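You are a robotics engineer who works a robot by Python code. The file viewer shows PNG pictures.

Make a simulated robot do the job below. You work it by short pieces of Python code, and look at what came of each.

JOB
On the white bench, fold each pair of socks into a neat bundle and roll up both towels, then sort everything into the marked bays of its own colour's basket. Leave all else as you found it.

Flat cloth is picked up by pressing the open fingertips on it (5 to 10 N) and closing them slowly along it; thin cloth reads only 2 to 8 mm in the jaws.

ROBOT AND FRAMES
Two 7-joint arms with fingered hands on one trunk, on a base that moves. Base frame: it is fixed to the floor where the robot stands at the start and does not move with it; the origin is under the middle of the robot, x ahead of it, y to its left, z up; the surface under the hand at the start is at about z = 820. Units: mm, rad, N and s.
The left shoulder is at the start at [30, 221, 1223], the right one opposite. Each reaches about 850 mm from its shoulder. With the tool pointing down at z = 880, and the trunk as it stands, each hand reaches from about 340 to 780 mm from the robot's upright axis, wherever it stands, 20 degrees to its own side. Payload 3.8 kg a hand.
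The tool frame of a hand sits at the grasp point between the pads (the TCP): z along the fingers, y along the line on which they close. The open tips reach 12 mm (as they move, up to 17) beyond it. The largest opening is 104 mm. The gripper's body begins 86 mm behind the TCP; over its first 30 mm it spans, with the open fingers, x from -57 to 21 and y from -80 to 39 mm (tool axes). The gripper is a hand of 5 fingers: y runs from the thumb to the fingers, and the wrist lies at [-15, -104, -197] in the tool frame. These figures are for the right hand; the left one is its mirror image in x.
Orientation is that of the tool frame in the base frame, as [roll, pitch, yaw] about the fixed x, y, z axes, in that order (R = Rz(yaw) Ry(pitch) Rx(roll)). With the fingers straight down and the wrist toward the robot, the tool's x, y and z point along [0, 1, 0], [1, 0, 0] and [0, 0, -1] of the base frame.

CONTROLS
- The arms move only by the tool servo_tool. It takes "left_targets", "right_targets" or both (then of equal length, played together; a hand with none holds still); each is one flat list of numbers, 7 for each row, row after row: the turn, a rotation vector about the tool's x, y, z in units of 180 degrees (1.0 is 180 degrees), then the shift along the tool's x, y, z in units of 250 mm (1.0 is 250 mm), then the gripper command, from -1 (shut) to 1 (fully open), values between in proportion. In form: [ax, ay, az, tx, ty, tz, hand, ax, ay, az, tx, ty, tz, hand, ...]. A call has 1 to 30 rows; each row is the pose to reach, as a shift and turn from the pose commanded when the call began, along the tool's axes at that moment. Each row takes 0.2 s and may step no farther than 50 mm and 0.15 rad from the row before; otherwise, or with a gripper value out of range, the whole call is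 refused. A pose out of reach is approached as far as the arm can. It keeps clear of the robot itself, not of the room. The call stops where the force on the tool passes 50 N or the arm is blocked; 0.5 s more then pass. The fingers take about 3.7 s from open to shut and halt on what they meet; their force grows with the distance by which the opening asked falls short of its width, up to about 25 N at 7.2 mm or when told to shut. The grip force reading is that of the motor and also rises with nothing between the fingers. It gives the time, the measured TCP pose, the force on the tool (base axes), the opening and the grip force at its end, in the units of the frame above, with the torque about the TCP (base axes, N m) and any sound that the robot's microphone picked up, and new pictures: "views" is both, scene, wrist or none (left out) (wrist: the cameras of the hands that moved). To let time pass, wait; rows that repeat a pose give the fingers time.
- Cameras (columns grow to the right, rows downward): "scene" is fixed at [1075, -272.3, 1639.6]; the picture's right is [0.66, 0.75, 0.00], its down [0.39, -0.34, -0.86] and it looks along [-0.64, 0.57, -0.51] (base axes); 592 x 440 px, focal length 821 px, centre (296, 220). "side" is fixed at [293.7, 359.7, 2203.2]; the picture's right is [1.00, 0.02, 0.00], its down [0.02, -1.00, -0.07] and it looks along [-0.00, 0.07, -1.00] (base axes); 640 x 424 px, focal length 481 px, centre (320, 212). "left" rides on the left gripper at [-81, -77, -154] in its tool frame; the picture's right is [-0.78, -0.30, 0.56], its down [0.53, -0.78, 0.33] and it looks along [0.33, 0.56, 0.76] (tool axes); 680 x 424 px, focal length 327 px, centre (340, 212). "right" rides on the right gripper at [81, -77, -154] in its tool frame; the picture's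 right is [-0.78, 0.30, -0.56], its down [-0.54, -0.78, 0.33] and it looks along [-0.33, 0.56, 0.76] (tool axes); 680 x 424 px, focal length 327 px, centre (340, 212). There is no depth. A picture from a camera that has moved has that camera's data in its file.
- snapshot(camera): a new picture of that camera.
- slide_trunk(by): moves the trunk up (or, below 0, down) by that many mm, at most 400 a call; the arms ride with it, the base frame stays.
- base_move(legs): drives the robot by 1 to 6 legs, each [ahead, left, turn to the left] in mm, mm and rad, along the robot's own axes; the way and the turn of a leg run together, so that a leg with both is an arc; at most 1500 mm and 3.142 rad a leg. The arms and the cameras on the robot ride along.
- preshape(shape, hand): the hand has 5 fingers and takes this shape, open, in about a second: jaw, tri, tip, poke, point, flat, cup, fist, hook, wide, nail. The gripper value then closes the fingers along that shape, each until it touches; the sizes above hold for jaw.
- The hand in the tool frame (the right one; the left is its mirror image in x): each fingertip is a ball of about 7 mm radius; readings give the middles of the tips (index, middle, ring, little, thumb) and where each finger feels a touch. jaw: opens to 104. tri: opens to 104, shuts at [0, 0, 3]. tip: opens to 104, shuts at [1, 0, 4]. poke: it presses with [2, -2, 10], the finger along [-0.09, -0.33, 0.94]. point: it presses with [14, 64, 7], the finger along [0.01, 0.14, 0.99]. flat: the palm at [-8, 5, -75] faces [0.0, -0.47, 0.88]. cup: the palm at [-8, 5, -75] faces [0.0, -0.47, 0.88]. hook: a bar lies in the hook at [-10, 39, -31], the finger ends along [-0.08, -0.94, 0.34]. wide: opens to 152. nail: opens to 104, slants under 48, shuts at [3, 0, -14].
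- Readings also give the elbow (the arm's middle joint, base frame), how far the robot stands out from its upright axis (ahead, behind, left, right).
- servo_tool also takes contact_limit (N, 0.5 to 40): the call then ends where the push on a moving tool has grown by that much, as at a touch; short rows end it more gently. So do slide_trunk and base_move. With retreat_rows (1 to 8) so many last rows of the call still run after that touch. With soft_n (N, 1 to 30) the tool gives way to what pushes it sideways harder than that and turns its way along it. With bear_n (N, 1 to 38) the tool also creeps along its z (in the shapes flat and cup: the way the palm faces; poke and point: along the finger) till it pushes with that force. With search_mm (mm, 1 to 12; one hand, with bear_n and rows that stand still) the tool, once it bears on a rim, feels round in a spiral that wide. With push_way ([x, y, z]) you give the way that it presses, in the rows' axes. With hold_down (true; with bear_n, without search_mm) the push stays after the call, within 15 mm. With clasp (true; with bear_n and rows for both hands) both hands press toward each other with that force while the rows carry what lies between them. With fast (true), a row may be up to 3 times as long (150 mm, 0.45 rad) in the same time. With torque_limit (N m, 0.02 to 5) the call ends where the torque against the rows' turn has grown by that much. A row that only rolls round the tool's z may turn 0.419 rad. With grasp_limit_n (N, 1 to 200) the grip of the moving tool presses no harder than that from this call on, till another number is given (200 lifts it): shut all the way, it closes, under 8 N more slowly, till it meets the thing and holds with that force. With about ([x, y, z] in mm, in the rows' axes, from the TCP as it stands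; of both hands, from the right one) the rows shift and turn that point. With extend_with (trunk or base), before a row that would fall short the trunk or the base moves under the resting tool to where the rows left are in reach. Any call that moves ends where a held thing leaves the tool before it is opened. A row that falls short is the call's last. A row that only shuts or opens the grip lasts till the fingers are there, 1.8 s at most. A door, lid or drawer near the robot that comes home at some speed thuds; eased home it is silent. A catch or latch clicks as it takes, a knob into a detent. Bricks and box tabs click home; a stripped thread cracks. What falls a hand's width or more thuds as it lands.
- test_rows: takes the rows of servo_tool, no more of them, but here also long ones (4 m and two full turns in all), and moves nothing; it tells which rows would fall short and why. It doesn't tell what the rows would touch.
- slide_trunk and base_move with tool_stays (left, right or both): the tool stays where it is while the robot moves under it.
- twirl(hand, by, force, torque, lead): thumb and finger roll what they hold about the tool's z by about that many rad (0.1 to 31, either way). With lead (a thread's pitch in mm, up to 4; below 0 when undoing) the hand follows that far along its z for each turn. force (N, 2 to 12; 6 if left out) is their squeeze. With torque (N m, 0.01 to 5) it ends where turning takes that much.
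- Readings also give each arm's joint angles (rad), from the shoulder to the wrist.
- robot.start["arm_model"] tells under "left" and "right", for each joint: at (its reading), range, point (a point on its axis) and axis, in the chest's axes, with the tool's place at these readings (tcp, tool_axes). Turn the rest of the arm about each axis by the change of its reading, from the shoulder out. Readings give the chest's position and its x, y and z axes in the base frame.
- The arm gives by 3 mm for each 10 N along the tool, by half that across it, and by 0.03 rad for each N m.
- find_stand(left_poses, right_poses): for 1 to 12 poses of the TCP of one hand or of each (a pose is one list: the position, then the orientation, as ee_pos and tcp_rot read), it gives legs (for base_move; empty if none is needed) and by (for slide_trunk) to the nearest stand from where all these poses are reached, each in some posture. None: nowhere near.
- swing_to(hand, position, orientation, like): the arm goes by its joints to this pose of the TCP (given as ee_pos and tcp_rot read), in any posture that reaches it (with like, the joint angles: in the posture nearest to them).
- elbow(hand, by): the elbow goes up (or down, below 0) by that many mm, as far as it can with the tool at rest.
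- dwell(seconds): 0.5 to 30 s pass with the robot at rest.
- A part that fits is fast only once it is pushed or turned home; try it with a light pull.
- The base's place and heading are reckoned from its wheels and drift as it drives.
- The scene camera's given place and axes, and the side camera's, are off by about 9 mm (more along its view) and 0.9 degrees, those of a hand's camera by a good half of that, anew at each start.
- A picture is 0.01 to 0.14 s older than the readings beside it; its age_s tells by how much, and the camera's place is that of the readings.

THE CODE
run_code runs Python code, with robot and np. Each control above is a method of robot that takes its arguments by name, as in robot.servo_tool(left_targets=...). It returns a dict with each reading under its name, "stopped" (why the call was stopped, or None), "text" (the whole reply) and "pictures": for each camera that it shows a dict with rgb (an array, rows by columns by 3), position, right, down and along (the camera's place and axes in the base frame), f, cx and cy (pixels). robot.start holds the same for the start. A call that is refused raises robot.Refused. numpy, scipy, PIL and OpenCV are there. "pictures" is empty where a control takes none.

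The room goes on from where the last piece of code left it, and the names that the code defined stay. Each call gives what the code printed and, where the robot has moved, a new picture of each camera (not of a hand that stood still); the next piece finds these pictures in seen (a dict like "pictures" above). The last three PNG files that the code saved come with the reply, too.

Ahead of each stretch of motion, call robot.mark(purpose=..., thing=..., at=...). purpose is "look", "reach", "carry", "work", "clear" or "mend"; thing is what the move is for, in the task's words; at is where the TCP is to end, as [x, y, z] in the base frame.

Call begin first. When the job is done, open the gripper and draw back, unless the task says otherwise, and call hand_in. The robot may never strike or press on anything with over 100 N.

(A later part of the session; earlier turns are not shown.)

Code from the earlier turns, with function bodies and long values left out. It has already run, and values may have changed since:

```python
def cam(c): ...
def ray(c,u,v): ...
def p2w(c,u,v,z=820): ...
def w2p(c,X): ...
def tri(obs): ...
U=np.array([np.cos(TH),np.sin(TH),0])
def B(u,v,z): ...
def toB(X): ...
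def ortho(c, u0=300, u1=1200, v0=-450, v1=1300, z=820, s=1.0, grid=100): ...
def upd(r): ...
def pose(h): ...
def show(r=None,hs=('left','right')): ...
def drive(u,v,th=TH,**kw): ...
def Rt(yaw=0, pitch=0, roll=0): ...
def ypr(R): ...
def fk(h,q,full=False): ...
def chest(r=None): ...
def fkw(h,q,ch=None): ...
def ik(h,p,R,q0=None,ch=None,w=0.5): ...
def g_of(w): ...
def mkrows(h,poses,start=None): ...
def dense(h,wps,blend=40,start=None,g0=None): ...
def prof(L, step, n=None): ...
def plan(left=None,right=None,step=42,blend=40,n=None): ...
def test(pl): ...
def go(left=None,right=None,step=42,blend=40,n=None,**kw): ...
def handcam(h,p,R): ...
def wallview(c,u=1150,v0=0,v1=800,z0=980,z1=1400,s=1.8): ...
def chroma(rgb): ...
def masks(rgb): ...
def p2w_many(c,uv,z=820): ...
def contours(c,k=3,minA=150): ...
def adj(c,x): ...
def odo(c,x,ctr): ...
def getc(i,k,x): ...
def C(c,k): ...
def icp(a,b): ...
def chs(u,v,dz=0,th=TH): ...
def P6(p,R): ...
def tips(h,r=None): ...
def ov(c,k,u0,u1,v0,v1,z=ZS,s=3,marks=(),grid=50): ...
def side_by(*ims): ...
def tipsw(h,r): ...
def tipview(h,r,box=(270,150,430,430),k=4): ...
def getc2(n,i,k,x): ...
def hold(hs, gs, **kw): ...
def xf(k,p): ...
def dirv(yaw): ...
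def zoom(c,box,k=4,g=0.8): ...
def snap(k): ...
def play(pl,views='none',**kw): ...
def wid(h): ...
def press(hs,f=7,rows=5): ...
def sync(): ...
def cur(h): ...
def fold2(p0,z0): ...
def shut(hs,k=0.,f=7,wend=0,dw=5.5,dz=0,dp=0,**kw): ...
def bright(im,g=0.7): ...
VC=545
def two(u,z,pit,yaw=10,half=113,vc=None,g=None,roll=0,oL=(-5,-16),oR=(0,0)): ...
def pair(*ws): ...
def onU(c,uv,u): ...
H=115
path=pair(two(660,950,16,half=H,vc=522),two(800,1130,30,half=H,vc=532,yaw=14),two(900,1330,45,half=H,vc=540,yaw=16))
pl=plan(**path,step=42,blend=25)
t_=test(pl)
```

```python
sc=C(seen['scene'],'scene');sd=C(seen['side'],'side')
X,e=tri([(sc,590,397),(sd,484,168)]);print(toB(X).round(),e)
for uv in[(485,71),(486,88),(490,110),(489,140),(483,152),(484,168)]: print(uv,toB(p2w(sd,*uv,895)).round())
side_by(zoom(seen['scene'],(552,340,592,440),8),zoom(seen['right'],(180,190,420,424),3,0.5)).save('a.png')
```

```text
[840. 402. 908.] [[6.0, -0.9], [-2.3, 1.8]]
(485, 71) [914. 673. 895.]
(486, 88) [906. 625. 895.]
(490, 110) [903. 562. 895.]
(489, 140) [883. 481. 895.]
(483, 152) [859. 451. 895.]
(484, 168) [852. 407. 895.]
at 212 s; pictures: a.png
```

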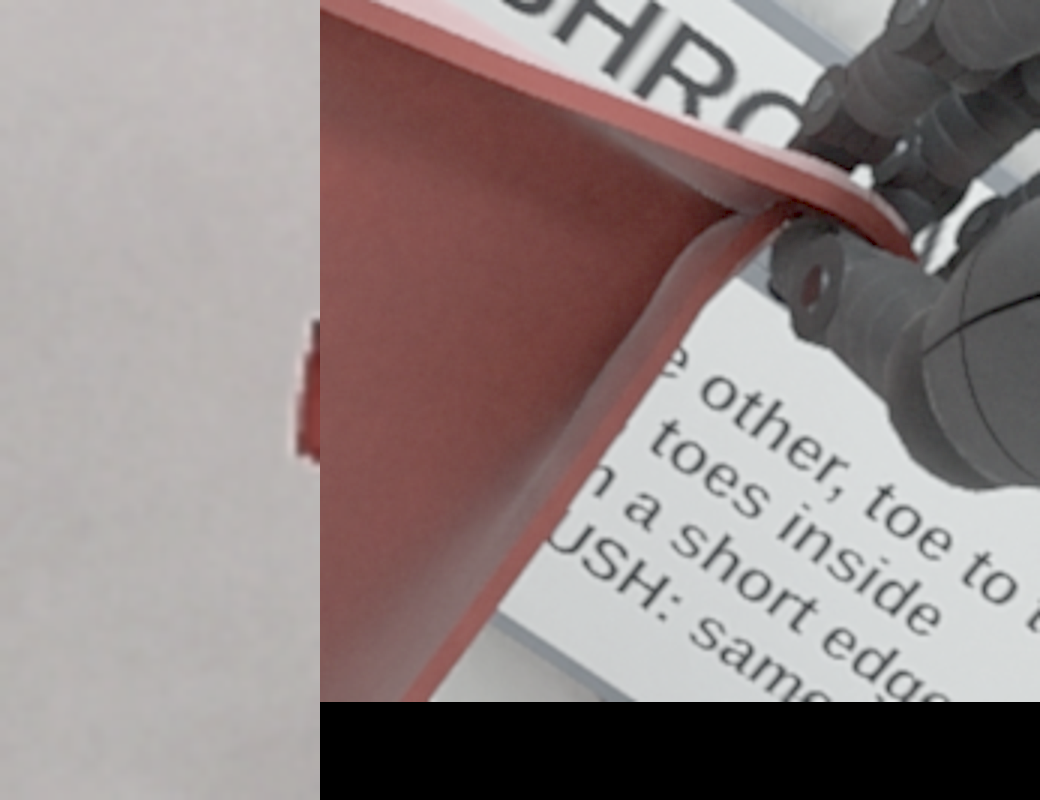

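```python
robot.mark(purpose='work',thing='red towel, lay flat',at=B(600,620,872).tolist())
def skew(w,du): return ((w[0][0]-U*du,)+w[0][1:],(w[1][0]+U*du,)+w[1][1:])
H=113
p1=plan(**pair(skew(two(990,1290,54,half=H,vc=552,yaw=14),22),skew(two(995,1262,54,half=H,vc=552,yaw=14),22)),step=20,blend=15)
p2=plan(**pair(skew(two(975,1243,53,half=H,vc=552,yaw=14),22),skew(two(900,1218,46,half=H,vc=552,yaw=13),16),skew(two(850,1175,42,half=H,vc=548,yaw=13),8)),step=18,blend=12)
t1=test(p1);t2=test(p2)
if 'every row' in t1['text']:
    r=play(p1)
    r=play(plan(**pair(skew(two(975,1243,53,half=H,vc=552,yaw=14),22),skew(two(900,1218,46,half=H,vc=552,yaw=13),16),skew(two(850,1175,42,half=H,vc=548,yaw=13),8),two(740,1050,28,half=H,vc=538,yaw=12)),step=20,blend=12),views='both');show()
    bright(ov(snap('side'),'side',600,1140,300,800,z=826,s=1.6)).save('a.png')
```

```text
TEST 9 rows: every row is in reach
left fingertips at the last pose, as now bent (base frame): [[822.0, 834.0, 1268.0], [820.0, 850.0, 1266.0], [814.0, 865.0, 1263.0], [806.0, 879.0, 1273.0], [810.0, 837.0, 1262.0]]
right fingertips at the last pose, as now bent (base frame): [[910.0, 654.0, 1272.0], [918.0, 637.0, 1269.0], [919.0, 618.0, 1266.0], [916.0, 601.0, 1275.0], [901.0, 644.0, 1262.0]]
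TEST 17 rows: every row is in reach
left fingertips at the last pose, as now bent (base frame): [[696.0, 803.0, 1179.0], [693.0, 818.0, 1177.0], [686.0, 833.0, 1175.0], [680.0, 847.0, 1187.0], [683.0, 805.0, 1175.0]]
right fingertips at the last pose, as now bent (base frame): [[758.0, 617.0, 1182.0], [765.0, 599.0, 1179.0], [764.0, 580.0, 1178.0], [764.0, 565.0, 1189.0], [747.0, 606.0, 1175.0]]
t 220.4 stopped None | base [168. 563.] 0.205 chest [ 158.  564. 1226.]
  left uvz [ 733.8  635.2 1051. ] rot [2.656, 0.0, 1.567] F [0.1, 0.0, -0.1] w 1.6 g 25.0 q [ 1.    0.75 -1.01  2.05  0.29 -1.14  0.99] elb [ 395.  965. 1098.]
  right uvz [ 740.3  425.5 1049. ] rot [2.644, 0.0, 1.99] F [0.0, -0.3, -0.9] w 4.6 g 24.8 q [ 0.5   0.48 -0.37  2.06  0.28 -1.15  0.4 ] elb [332. 218. 995.]
at 221 s; pictures: scene, right, left, side, a.png
```

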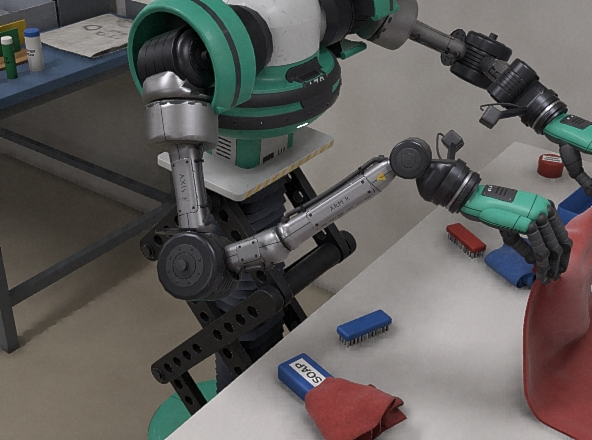

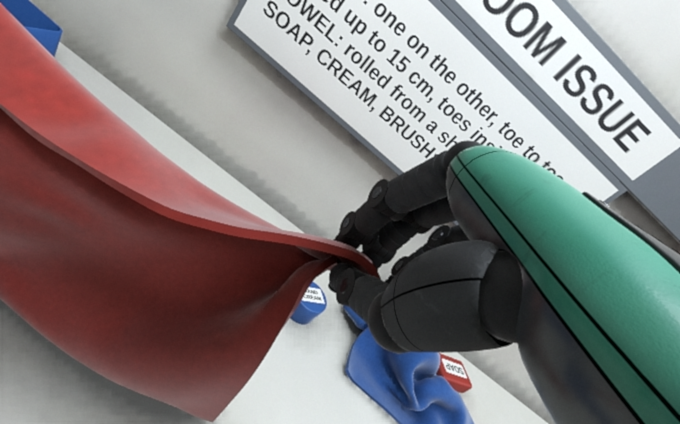

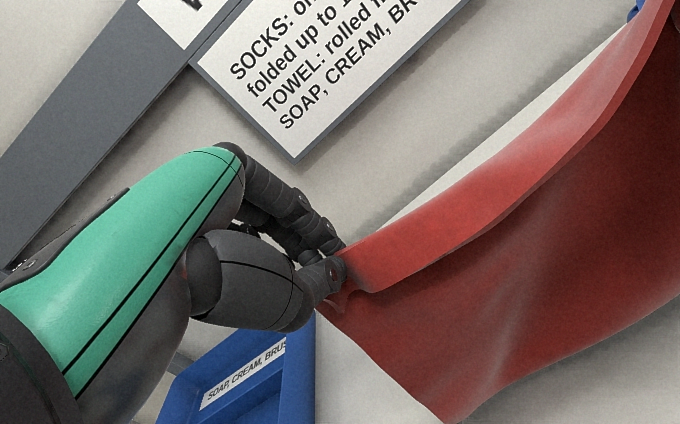

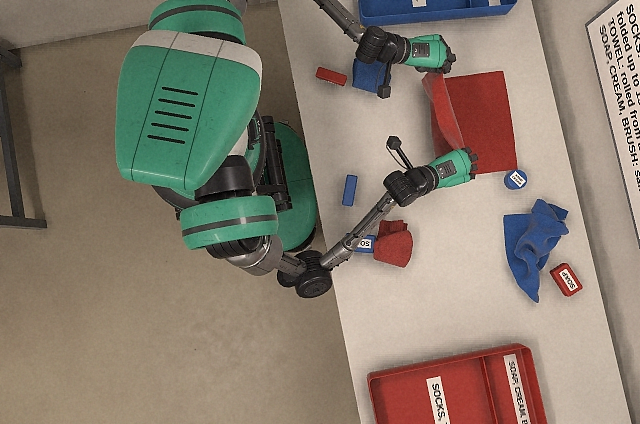

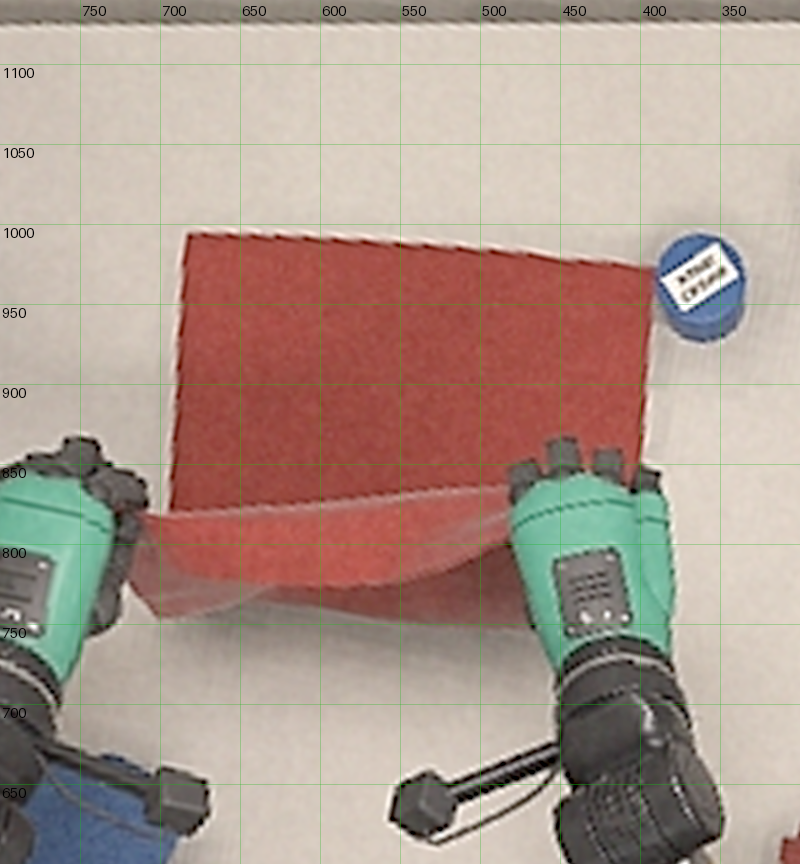

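```python
H=113
pa=pair(two(660,968,18,half=H,vc=526,yaw=10),two(585,893,2,half=H,vc=517,yaw=8),two(595,892,-16,half=H,vc=517,yaw=8),two(618,880,-30,half=H,vc=517,yaw=8))
pl=plan(**pa,step=22,blend=12);t_=test(pl)
test(plan(**pair(two(585,893,2,half=H,vc=517,yaw=8),two(618,880,-30,half=H,vc=517,yaw=8),two(645,852,-40,half=H,vc=517,yaw=8),two(700,852,-45,half=H,vc=517,yaw=8)),step=22,blend=12))
if 'every row' in t_['text']:
    robot.mark(purpose='work',thing='red towel, start the roll',at=B(618,620,880).tolist())
    r=play(pl,views='both');show()
    side_by(bright(ov(snap('side'),'side',480,1060,300,760,z=826,s=1.6)),zoom(r['pictures']['scene'],(390,230,592,440),4)).save('a.png')
```

```text
TEST 20 rows: every row is in reach
left fingertips at the last pose, as now bent (base frame): [[480.0, 726.0, 870.0], [476.0, 741.0, 873.0], [471.0, 756.0, 878.0], [479.0, 770.0, 888.0], [472.0, 728.0, 881.0]]
right fingertips at the last pose, as now bent (base frame): [[528.0, 535.0, 869.0], [531.0, 517.0, 869.0], [533.0, 499.0, 878.0], [546.0, 489.0, 887.0], [518.0, 526.0, 881.0]]
TEST 25 rows: every row is in reach
left fingertips at the last pose, as now bent (base frame): [[557.0, 743.0, 840.0], [554.0, 758.0, 844.0], [550.0, 773.0, 850.0], [561.0, 788.0, 857.0], [552.0, 745.0, 853.0]]
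right fingertips at the last pose, as now bent (base frame): [[605.0, 551.0, 839.0], [608.0, 533.0, 839.0], [612.0, 515.0, 849.0], [627.0, 506.0, 856.0], [599.0, 544.0, 853.0]]
t 225.4 stopped None | base [168. 563.] 0.205 chest [ 158.  564. 1227.]
  left uvz [612.6 613.4 880.5] rot [-2.616, 0.001, 1.65] F [0.0, -0.2, -0.1] w 1.2 g 25.1 q [ 0.95  0.44 -1.06  1.64  0.87 -1.67  0.84] elb [ 422.  885. 1061.]
  right uvz [617.6 404.9 881. ] rot [-2.615, -0.002, 1.919] F [-0.3, 0.5, 0.4] w 4.1 g 25.0 q [ 0.58  0.39 -0.48  1.72  0.55 -1.87  0.39] elb [354. 245. 997.]
at 226 s; pictures: scene, right, left, side, a.png
```

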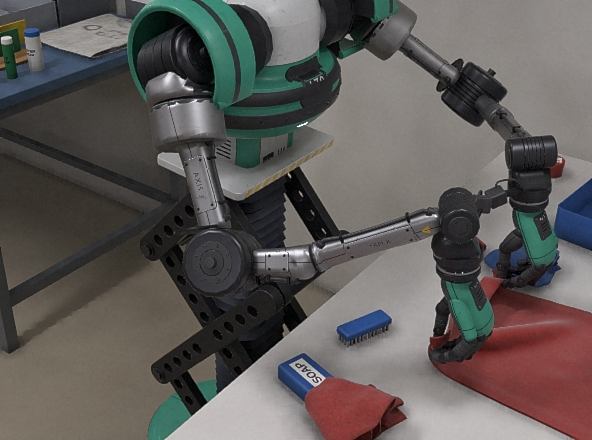

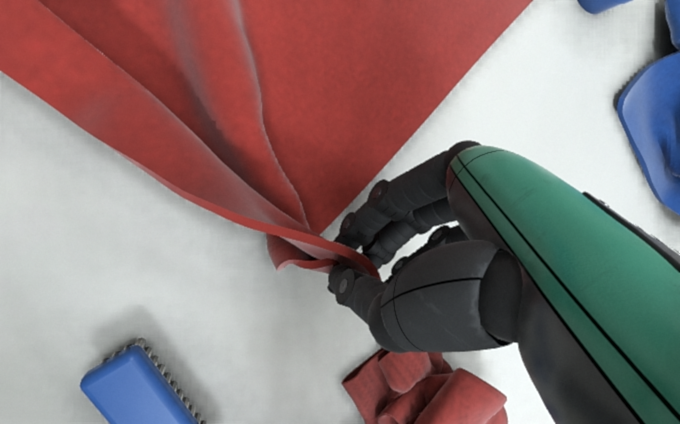

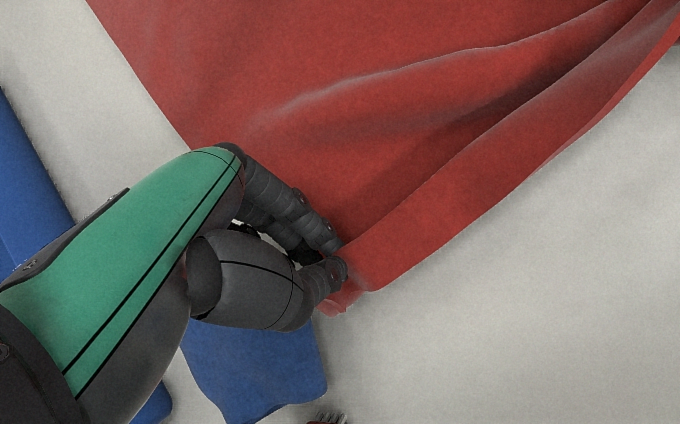

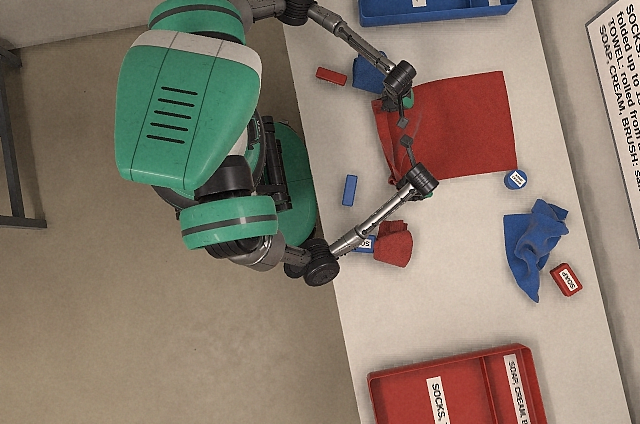

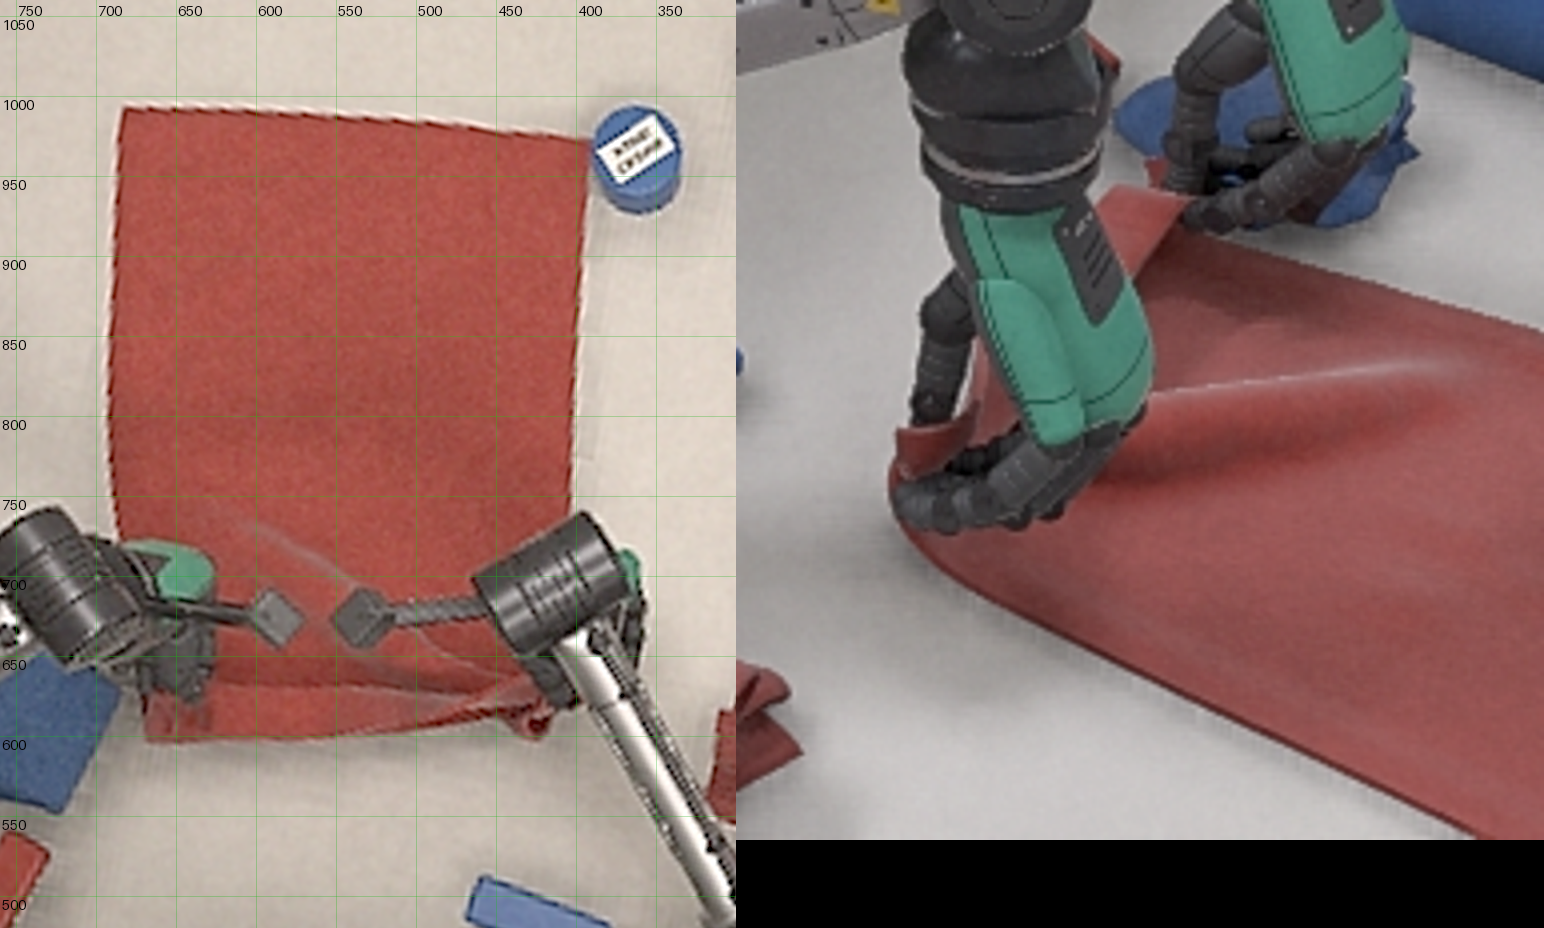

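```python
H=113
pa=pair(two(585,878,-14,half=H,vc=530,yaw=8),two(568,868,-10,half=H,vc=535,yaw=8),two(585,868,-22,half=H,vc=535,yaw=8),two(606,858,-30,half=H,vc=535,yaw=8))
pl=plan(**pa,step=20,blend=8);t_=test(pl)
if 'every row' in t_['text']:
    r=play(pl,views='both');show()
    side_by(bright(ov(snap('side'),'side',480,1060,300,760,z=826,s=1.6)),zoom(r['pictures']['scene'],(390,230,592,440),4)).save('a.png')
```

```text
TEST 13 rows: every row is in reach
left fingertips at the last pose, as now bent (base frame): [[464.0, 742.0, 847.0], [461.0, 757.0, 850.0], [456.0, 771.0, 856.0], [464.0, 786.0, 866.0], [456.0, 743.0, 858.0]]
right fingertips at the last pose, as now bent (base frame): [[512.0, 549.0, 847.0], [515.0, 531.0, 848.0], [518.0, 513.0, 855.0], [531.0, 503.0, 864.0], [502.0, 540.0, 858.0]]
t 228.8 stopped None | base [168. 563.] 0.205 chest [ 158.  564. 1226.]
  left uvz [601.7 631.7 858.1] rot [-2.623, 0.0, 1.635] F [0.0, 0.2, 0.1] w 1.2 g 24.7 q [ 0.91  0.52 -1.08  1.69  0.87 -1.61  0.83] elb [ 409.  905. 1056.]
  right uvz [606.1 421.3 857.9] rot [-2.618, 0.005, 1.919] F [0.3, 0.7, 0.5] w 4.1 g 24.7 q [ 0.53  0.37 -0.52  1.73  0.51 -1.83  0.42] elb [343. 250. 987.]
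at 229 s; pictures: scene, right, left, side, a.png
```

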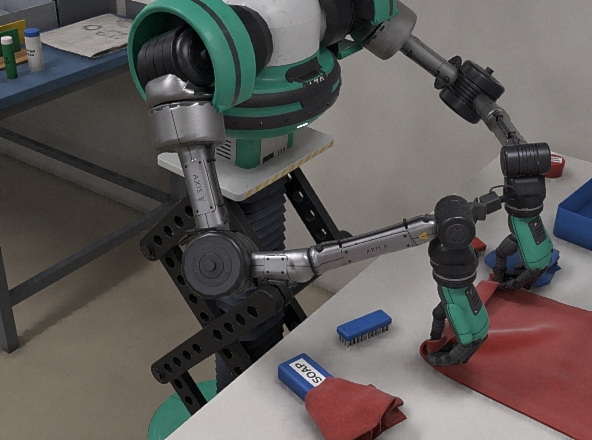

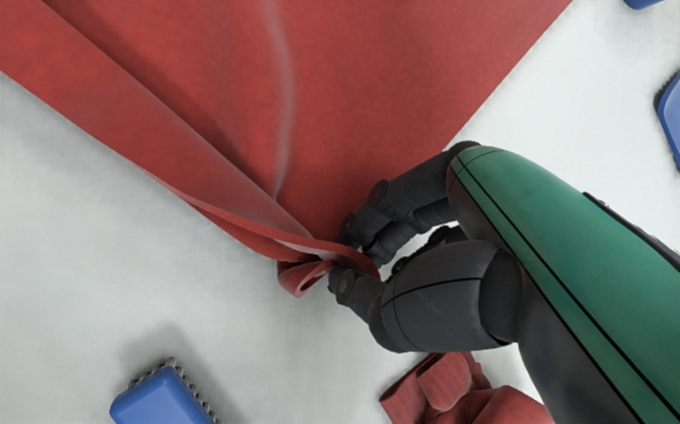

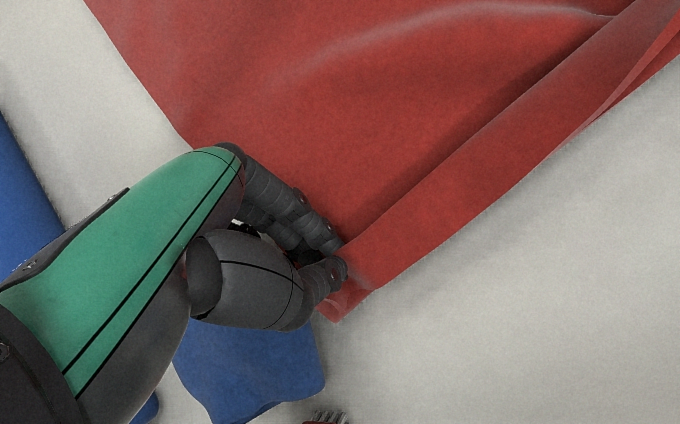

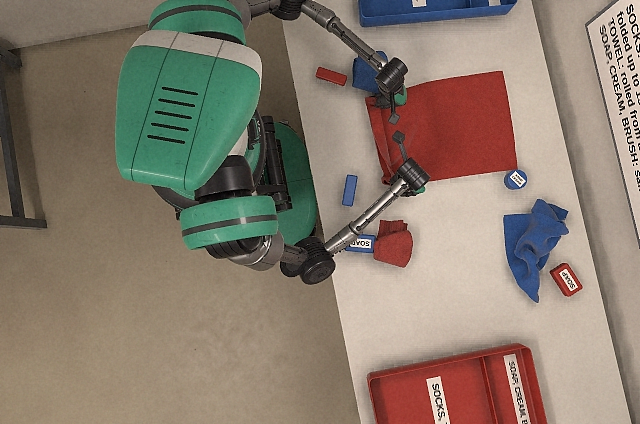

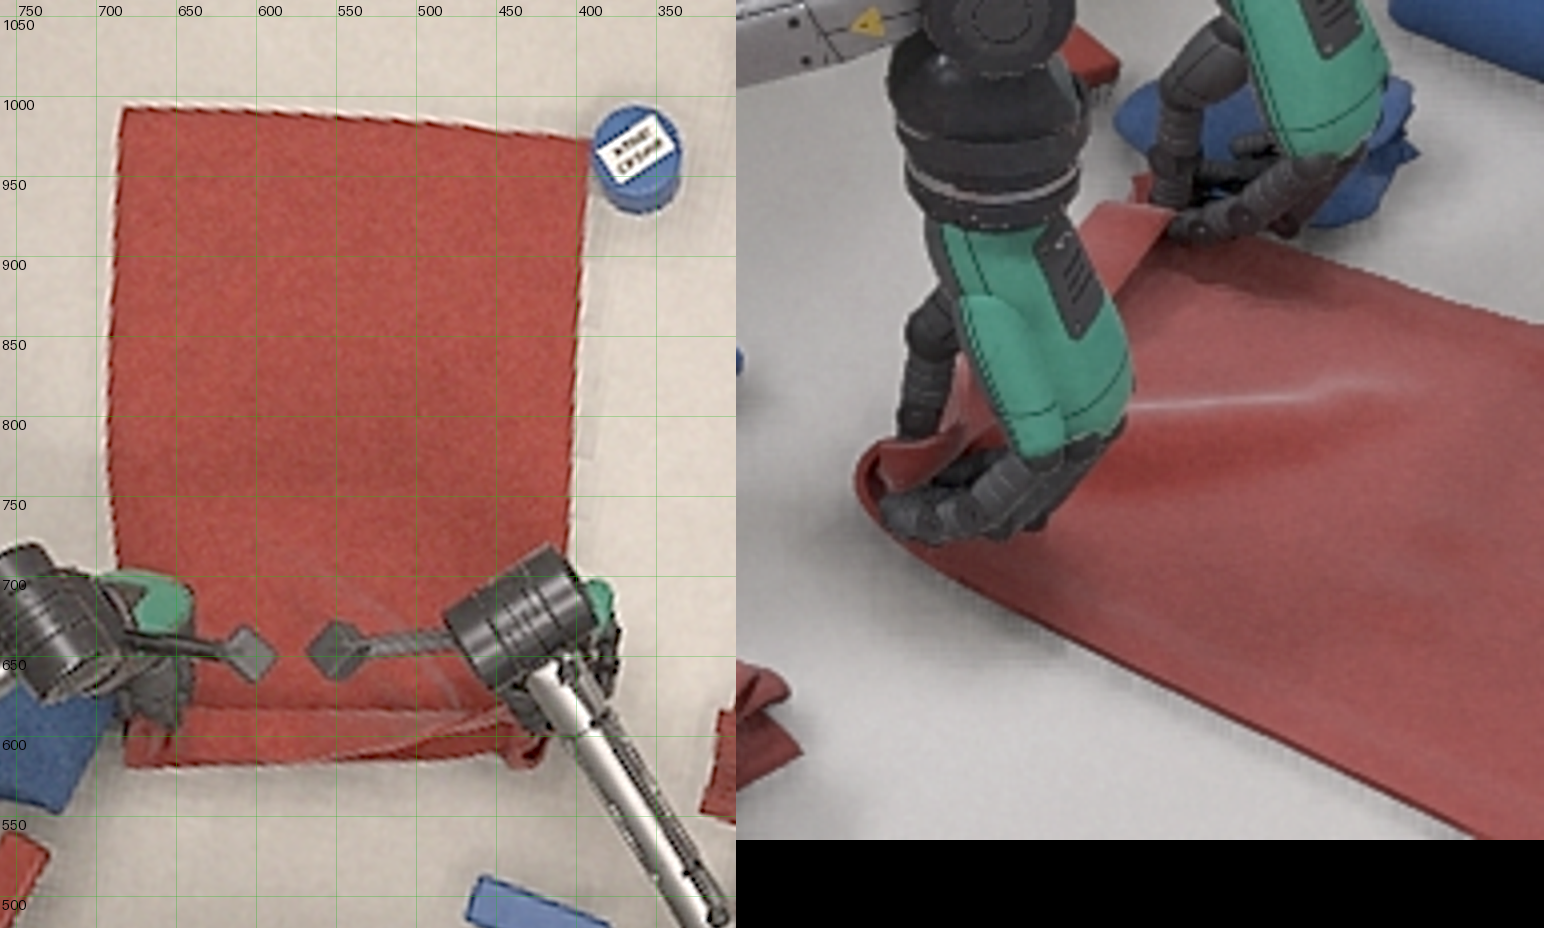

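```python
print(tips('left').round(1),tips('right').round(1))
OFF={'left':np.array([-5,-16,3.]),'right':np.array([0,0,0.])}
def by_thumb(h,u,z,pit,w,half=113,vc=None,yaw=8,roll=0):
    s=1 if h=='left' else -1;vc=VC if vc is None else vc
    R=Rt(-s*yaw,pit,-s*roll);t=B(u,vc+s*half,z)+B(*OFF[h])
    return (t-R@np.array([0,-(w/2+7.5),3.]),R,g_of(w))
def bt(u,z,pit,w,**k): return (by_thumb('left',u,z,pit,w,**k),by_thumb('right',u,z,pit,w,**k))
VC=535
pl=plan(**pair(bt(601,861,-26,10),bt(602,863,-12,34),bt(603,862,-8,56)),n=11,blend=3);t_=test(pl)
r=play(pl,views='both');show();print(tips('left').round(1),tips('right').round(1))
side_by(bright(ov(snap('side'),'side',480,860,300,760,z=826,s=2)),zoom(r['pictures']['scene'],(390,230,592,440),4)).save('a.png')
```

```text
[[609.  628.9 848.5]
 [609.9 643.6 850.8]
 [606.8 659.1 855.4]
 [618.  672.4 866.5]
 [601.4 632.1 858.2]] [[615.1 430.6 847.7]
 [614.8 412.  847.8]
 [613.3 393.7 855.3]
 [623.8 381.6 864.2]
 [604.5 423.9 859.1]]
TEST 11 rows: every row is in reach
left fingertips at the last pose, as now bent (base frame): [[500.0, 744.0, 856.0], [496.0, 759.0, 857.0], [488.0, 774.0, 861.0], [492.0, 788.0, 874.0], [488.0, 745.0, 863.0]]
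right fingertips at the last pose, as now bent (base frame): [[545.0, 563.0, 854.0], [549.0, 545.0, 853.0], [549.0, 525.0, 858.0], [558.0, 514.0, 870.0], [533.0, 553.0, 860.0]]
t 231.7 stopped None | base [168. 563.] 0.205 chest [ 158.  564. 1226.]
  left uvz [633.2 627.9 862.6] rot [-2.991, 0.0, 1.644] F [0.0, 0.2, 0.1] w 54.5 g 0.1 q [ 0.84  0.62 -1.11  1.88  0.55 -1.4   0.96] elb [ 387.  931. 1051.]
  right uvz [637.9 427.  859.3] rot [-3.004, -0.002, 1.925] F [0.2, 0.4, -0.2] w 54.3 g 0.1 q [ 0.37  0.45 -0.5   1.93  0.35 -1.48  0.46] elb [301. 227. 974.]
[[667.1 617.3 853.7]
 [668.  633.9 853.1]
 [671.2 651.4 856.3]
 [678.  664.7 869.1]
 [597.9 632.9 865.2]] [[670.7 438.4 850.5]
 [673.1 421.1 850.2]
 [676.4 404.6 854.7]
 [682.  389.9 866.3]
 [602.1 420.5 861.3]]
at 232 s; pictures: scene, right, left, side, a.png
```

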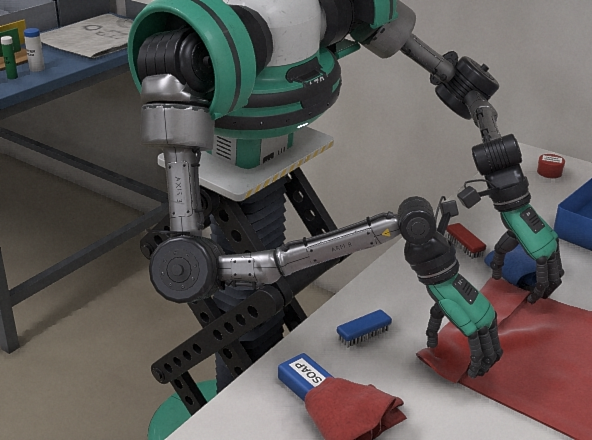

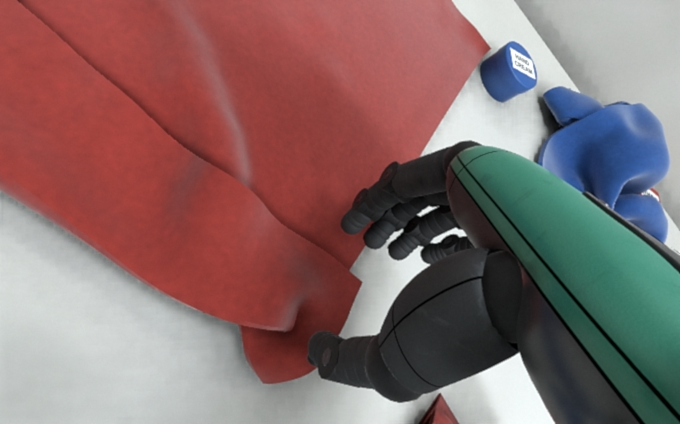

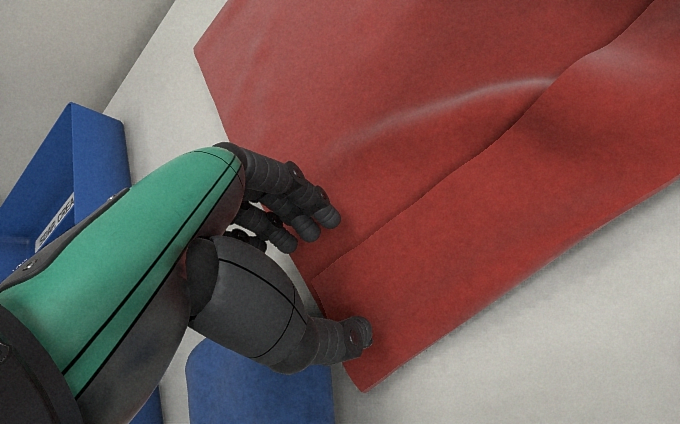

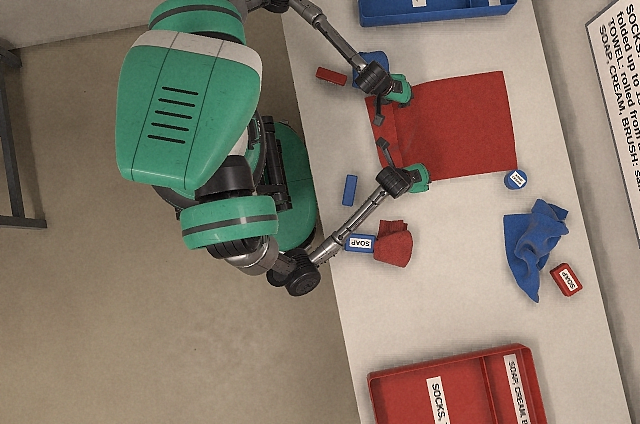

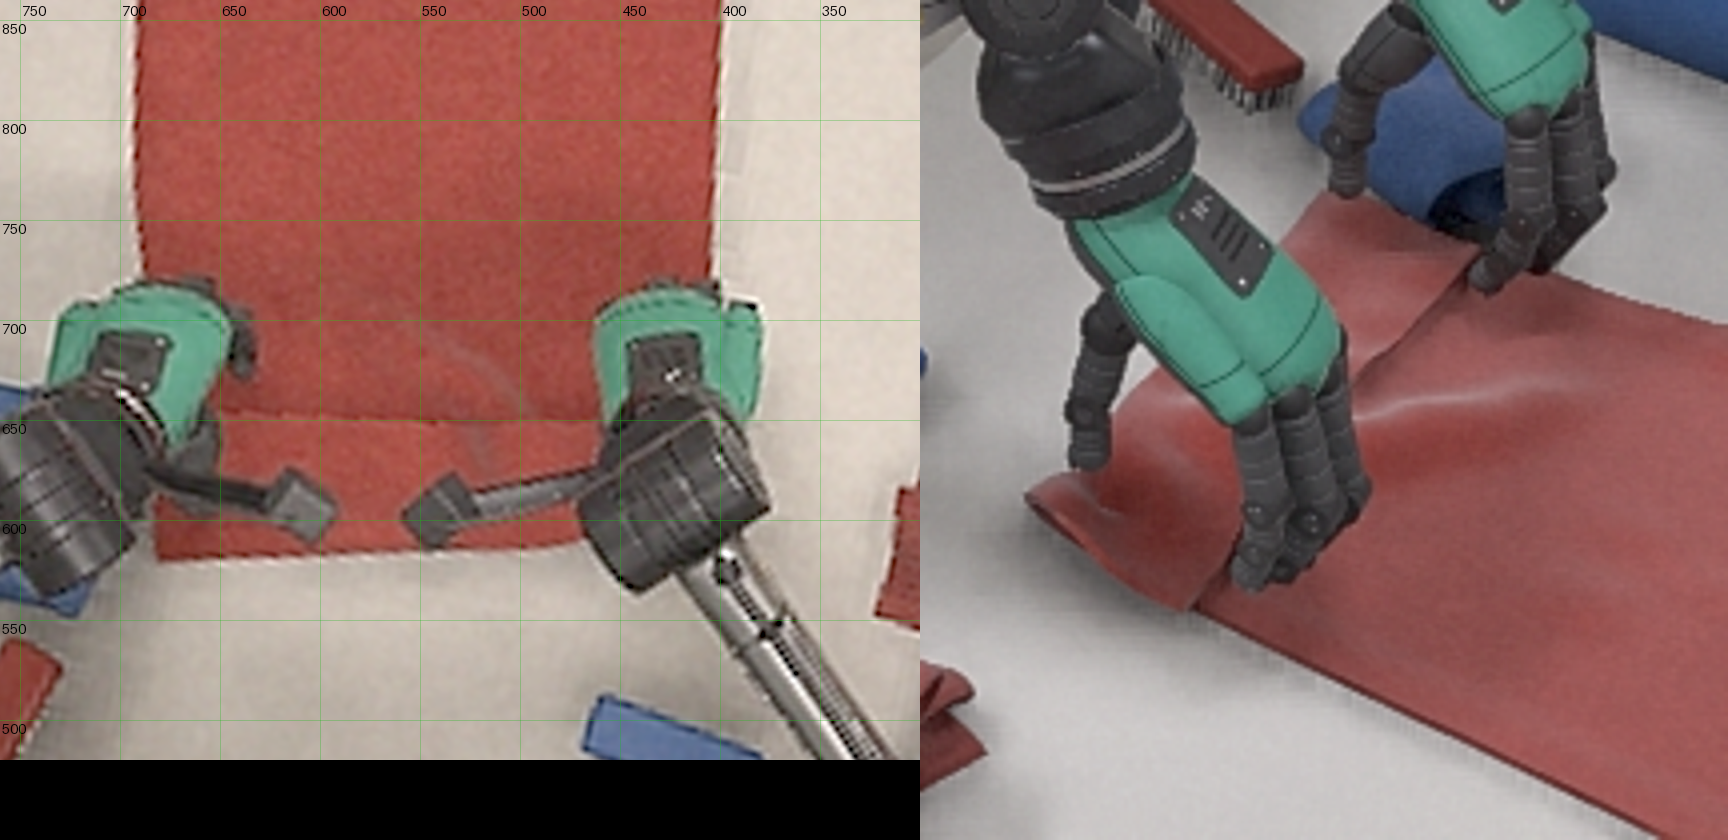

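```python
VC=538
K=dict(half=98,yaw=13,roll=5)
pa=pair(bt(585,862,-2,70,**K),bt(571,852,3,80,**K),bt(571,829.5,4.2,80,**K))
pl=plan(**pa,n=8,blend=6);t_=test(pl)
r=play(pl,views='both');show();print(tips('left').round(1),tips('right').round(1),r.get('left_touch'),r.get('right_touch'))
side_by(ov(r['pictures']['left'],'left',540,720,480,700,z=830,s=3.5,marks=tips('left')),ov(r['pictures']['right'],'right',540,720,380,600,z=827,s=3.5,marks=tips('right'))).save('a.png')
```

```text
TEST 8 rows: every row is in reach
left fingertips at the last pose, as now bent (base frame): [[507.0, 716.0, 838.0], [507.0, 733.0, 837.0], [507.0, 750.0, 838.0], [509.0, 765.0, 850.0], [436.0, 724.0, 833.0]]
right fingertips at the last pose, as now bent (base frame): [[539.0, 590.0, 835.0], [547.0, 574.0, 834.0], [554.0, 558.0, 836.0], [562.0, 544.0, 847.0], [478.0, 553.0, 831.0]]
t 233.9 stopped None | base [168. 563.] 0.205 chest [ 158.  564. 1226.]
  left uvz [611.6 608.9 839.5] rot [3.066, 0.084, 1.547] F [0.6, 0.7, 2.2] w 81.7 g 0.1 q [ 0.67  0.72 -1.14  2.02  0.27 -1.13  1.05] elb [ 346.  956. 1034.]
  right uvz [617.1 450.1 836.6] rot [3.077, -0.089, 2.009] F [0.1, 0.1, -0.2] w 82.1 g 0.0 q [ 0.14  0.51 -0.47  2.05  0.29 -1.15  0.45] elb [241. 212. 964.]
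[[655.8 591.7 839.4]
 [660.1 609.3 837.6]
 [664.8 625.  839.7]
 [667.  641.2 855. ]
 [565.4 620.8 832.8]] [[661.2 466.6 835.7]
 [665.9 450.4 834.7]
 [668.6 432.6 837.9]
 [672.2 416.9 849.7]
 [571.3 439.5 830.4]] [None, None, None, None, [-0.9, -53.6, 10.6]] None
at 234 s; pictures: scene, right, left, side, a.png
```

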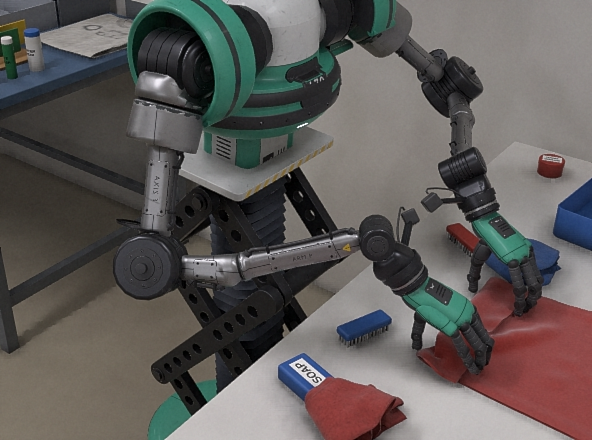

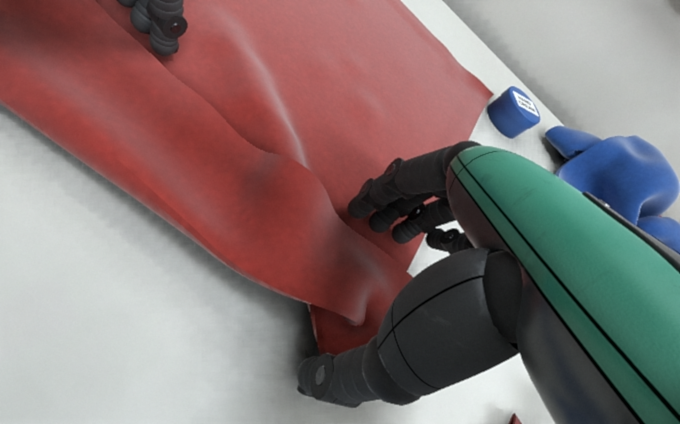

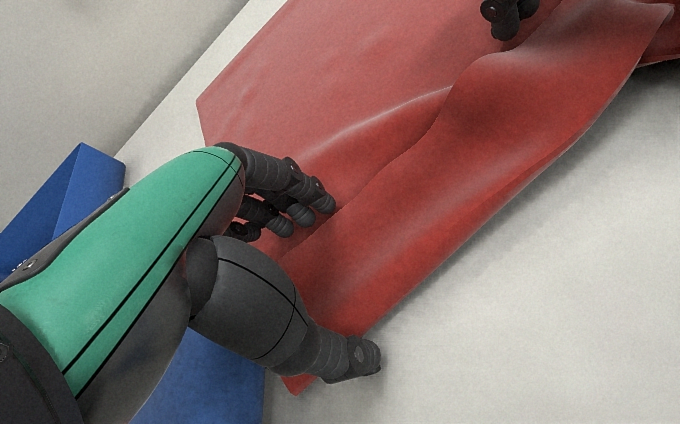

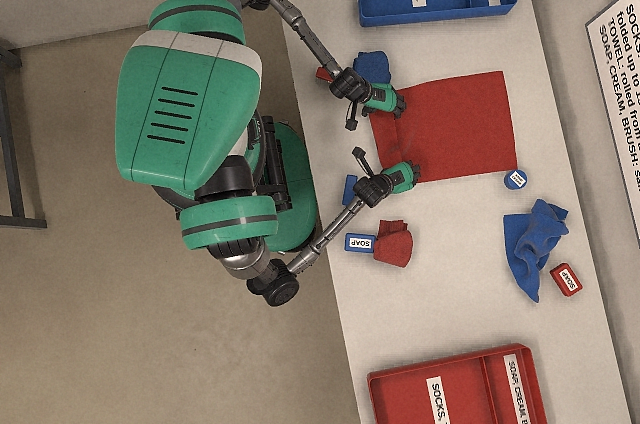

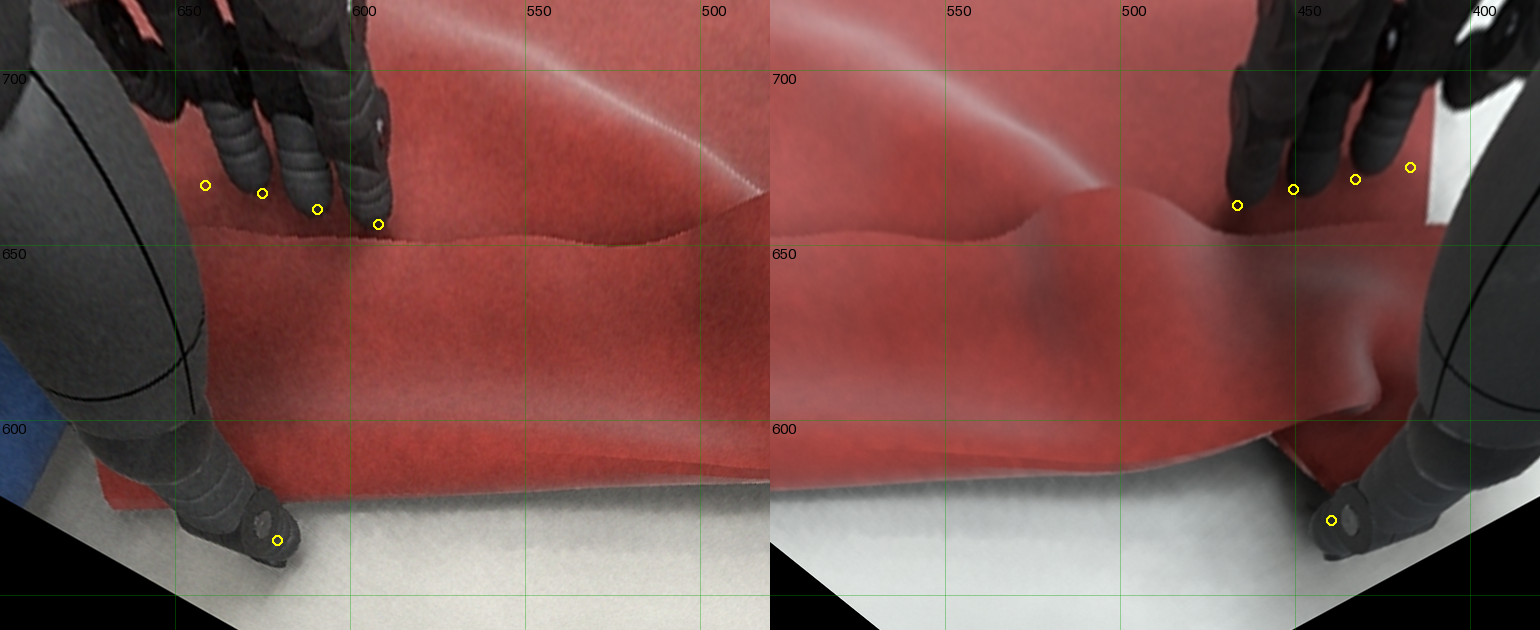

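```python
OFF['left']=np.array([-5,-16,3.6]);OFF['right']=np.array([0,0,-1.2])
ws=[74.5,69,63.5,58,52.5,47,41.5,36,36]
rows=[bt(571,829.5,np.degrees(np.arcsin(6.8/(w+14))),w,**K) for w in ws]
r=play({'left':[x[0] for x in rows],'right':[x[1] for x in rows]},views='both');show();print(tips('left').round(1),tips('right').round(1),r.get('left_touch'),r.get('right_touch'))
side_by(bright(ov(snap('side'),'side',480,1020,300,760,z=826,s=1.5)),zoom(r['pictures']['scene'],(390,230,592,440),4)).save('a.png')
```

```text
t 236.2 stopped None | base [168. 563.] 0.205 chest [ 158.  565. 1226.]
  left uvz [590.1 614.5 839.5] rot [2.998, 0.088, 1.544] F [0.3, -0.1, 0.2] w 30.1 g 2.5 q [ 0.59  0.78 -1.15  2.12  0.13 -1.1   1.13] elb [ 324.  971. 1033.]
  right uvz [595.4 445.8 834.7] rot [3.001, -0.088, 2.021] F [-0.1, 0.3, 0.4] w 25.1 g 6.1 q [ 0.02  0.57 -0.46  2.13  0.22 -1.04  0.5 ] elb [209. 197. 970.]
[[609.7 602.7 840.2]
 [616.1 619.4 838.8]
 [615.8 636.4 840.3]
 [619.7 652.6 850.6]
 [574.7 617.3 834.9]] [[608.4 456.  835.2]
 [615.8 439.7 832.9]
 [619.5 423.6 834.6]
 [624.4 406.4 845.1]
 [587.8 446.  834.5]] None None
at 237 s; pictures: scene, right, left, side, a.png
```

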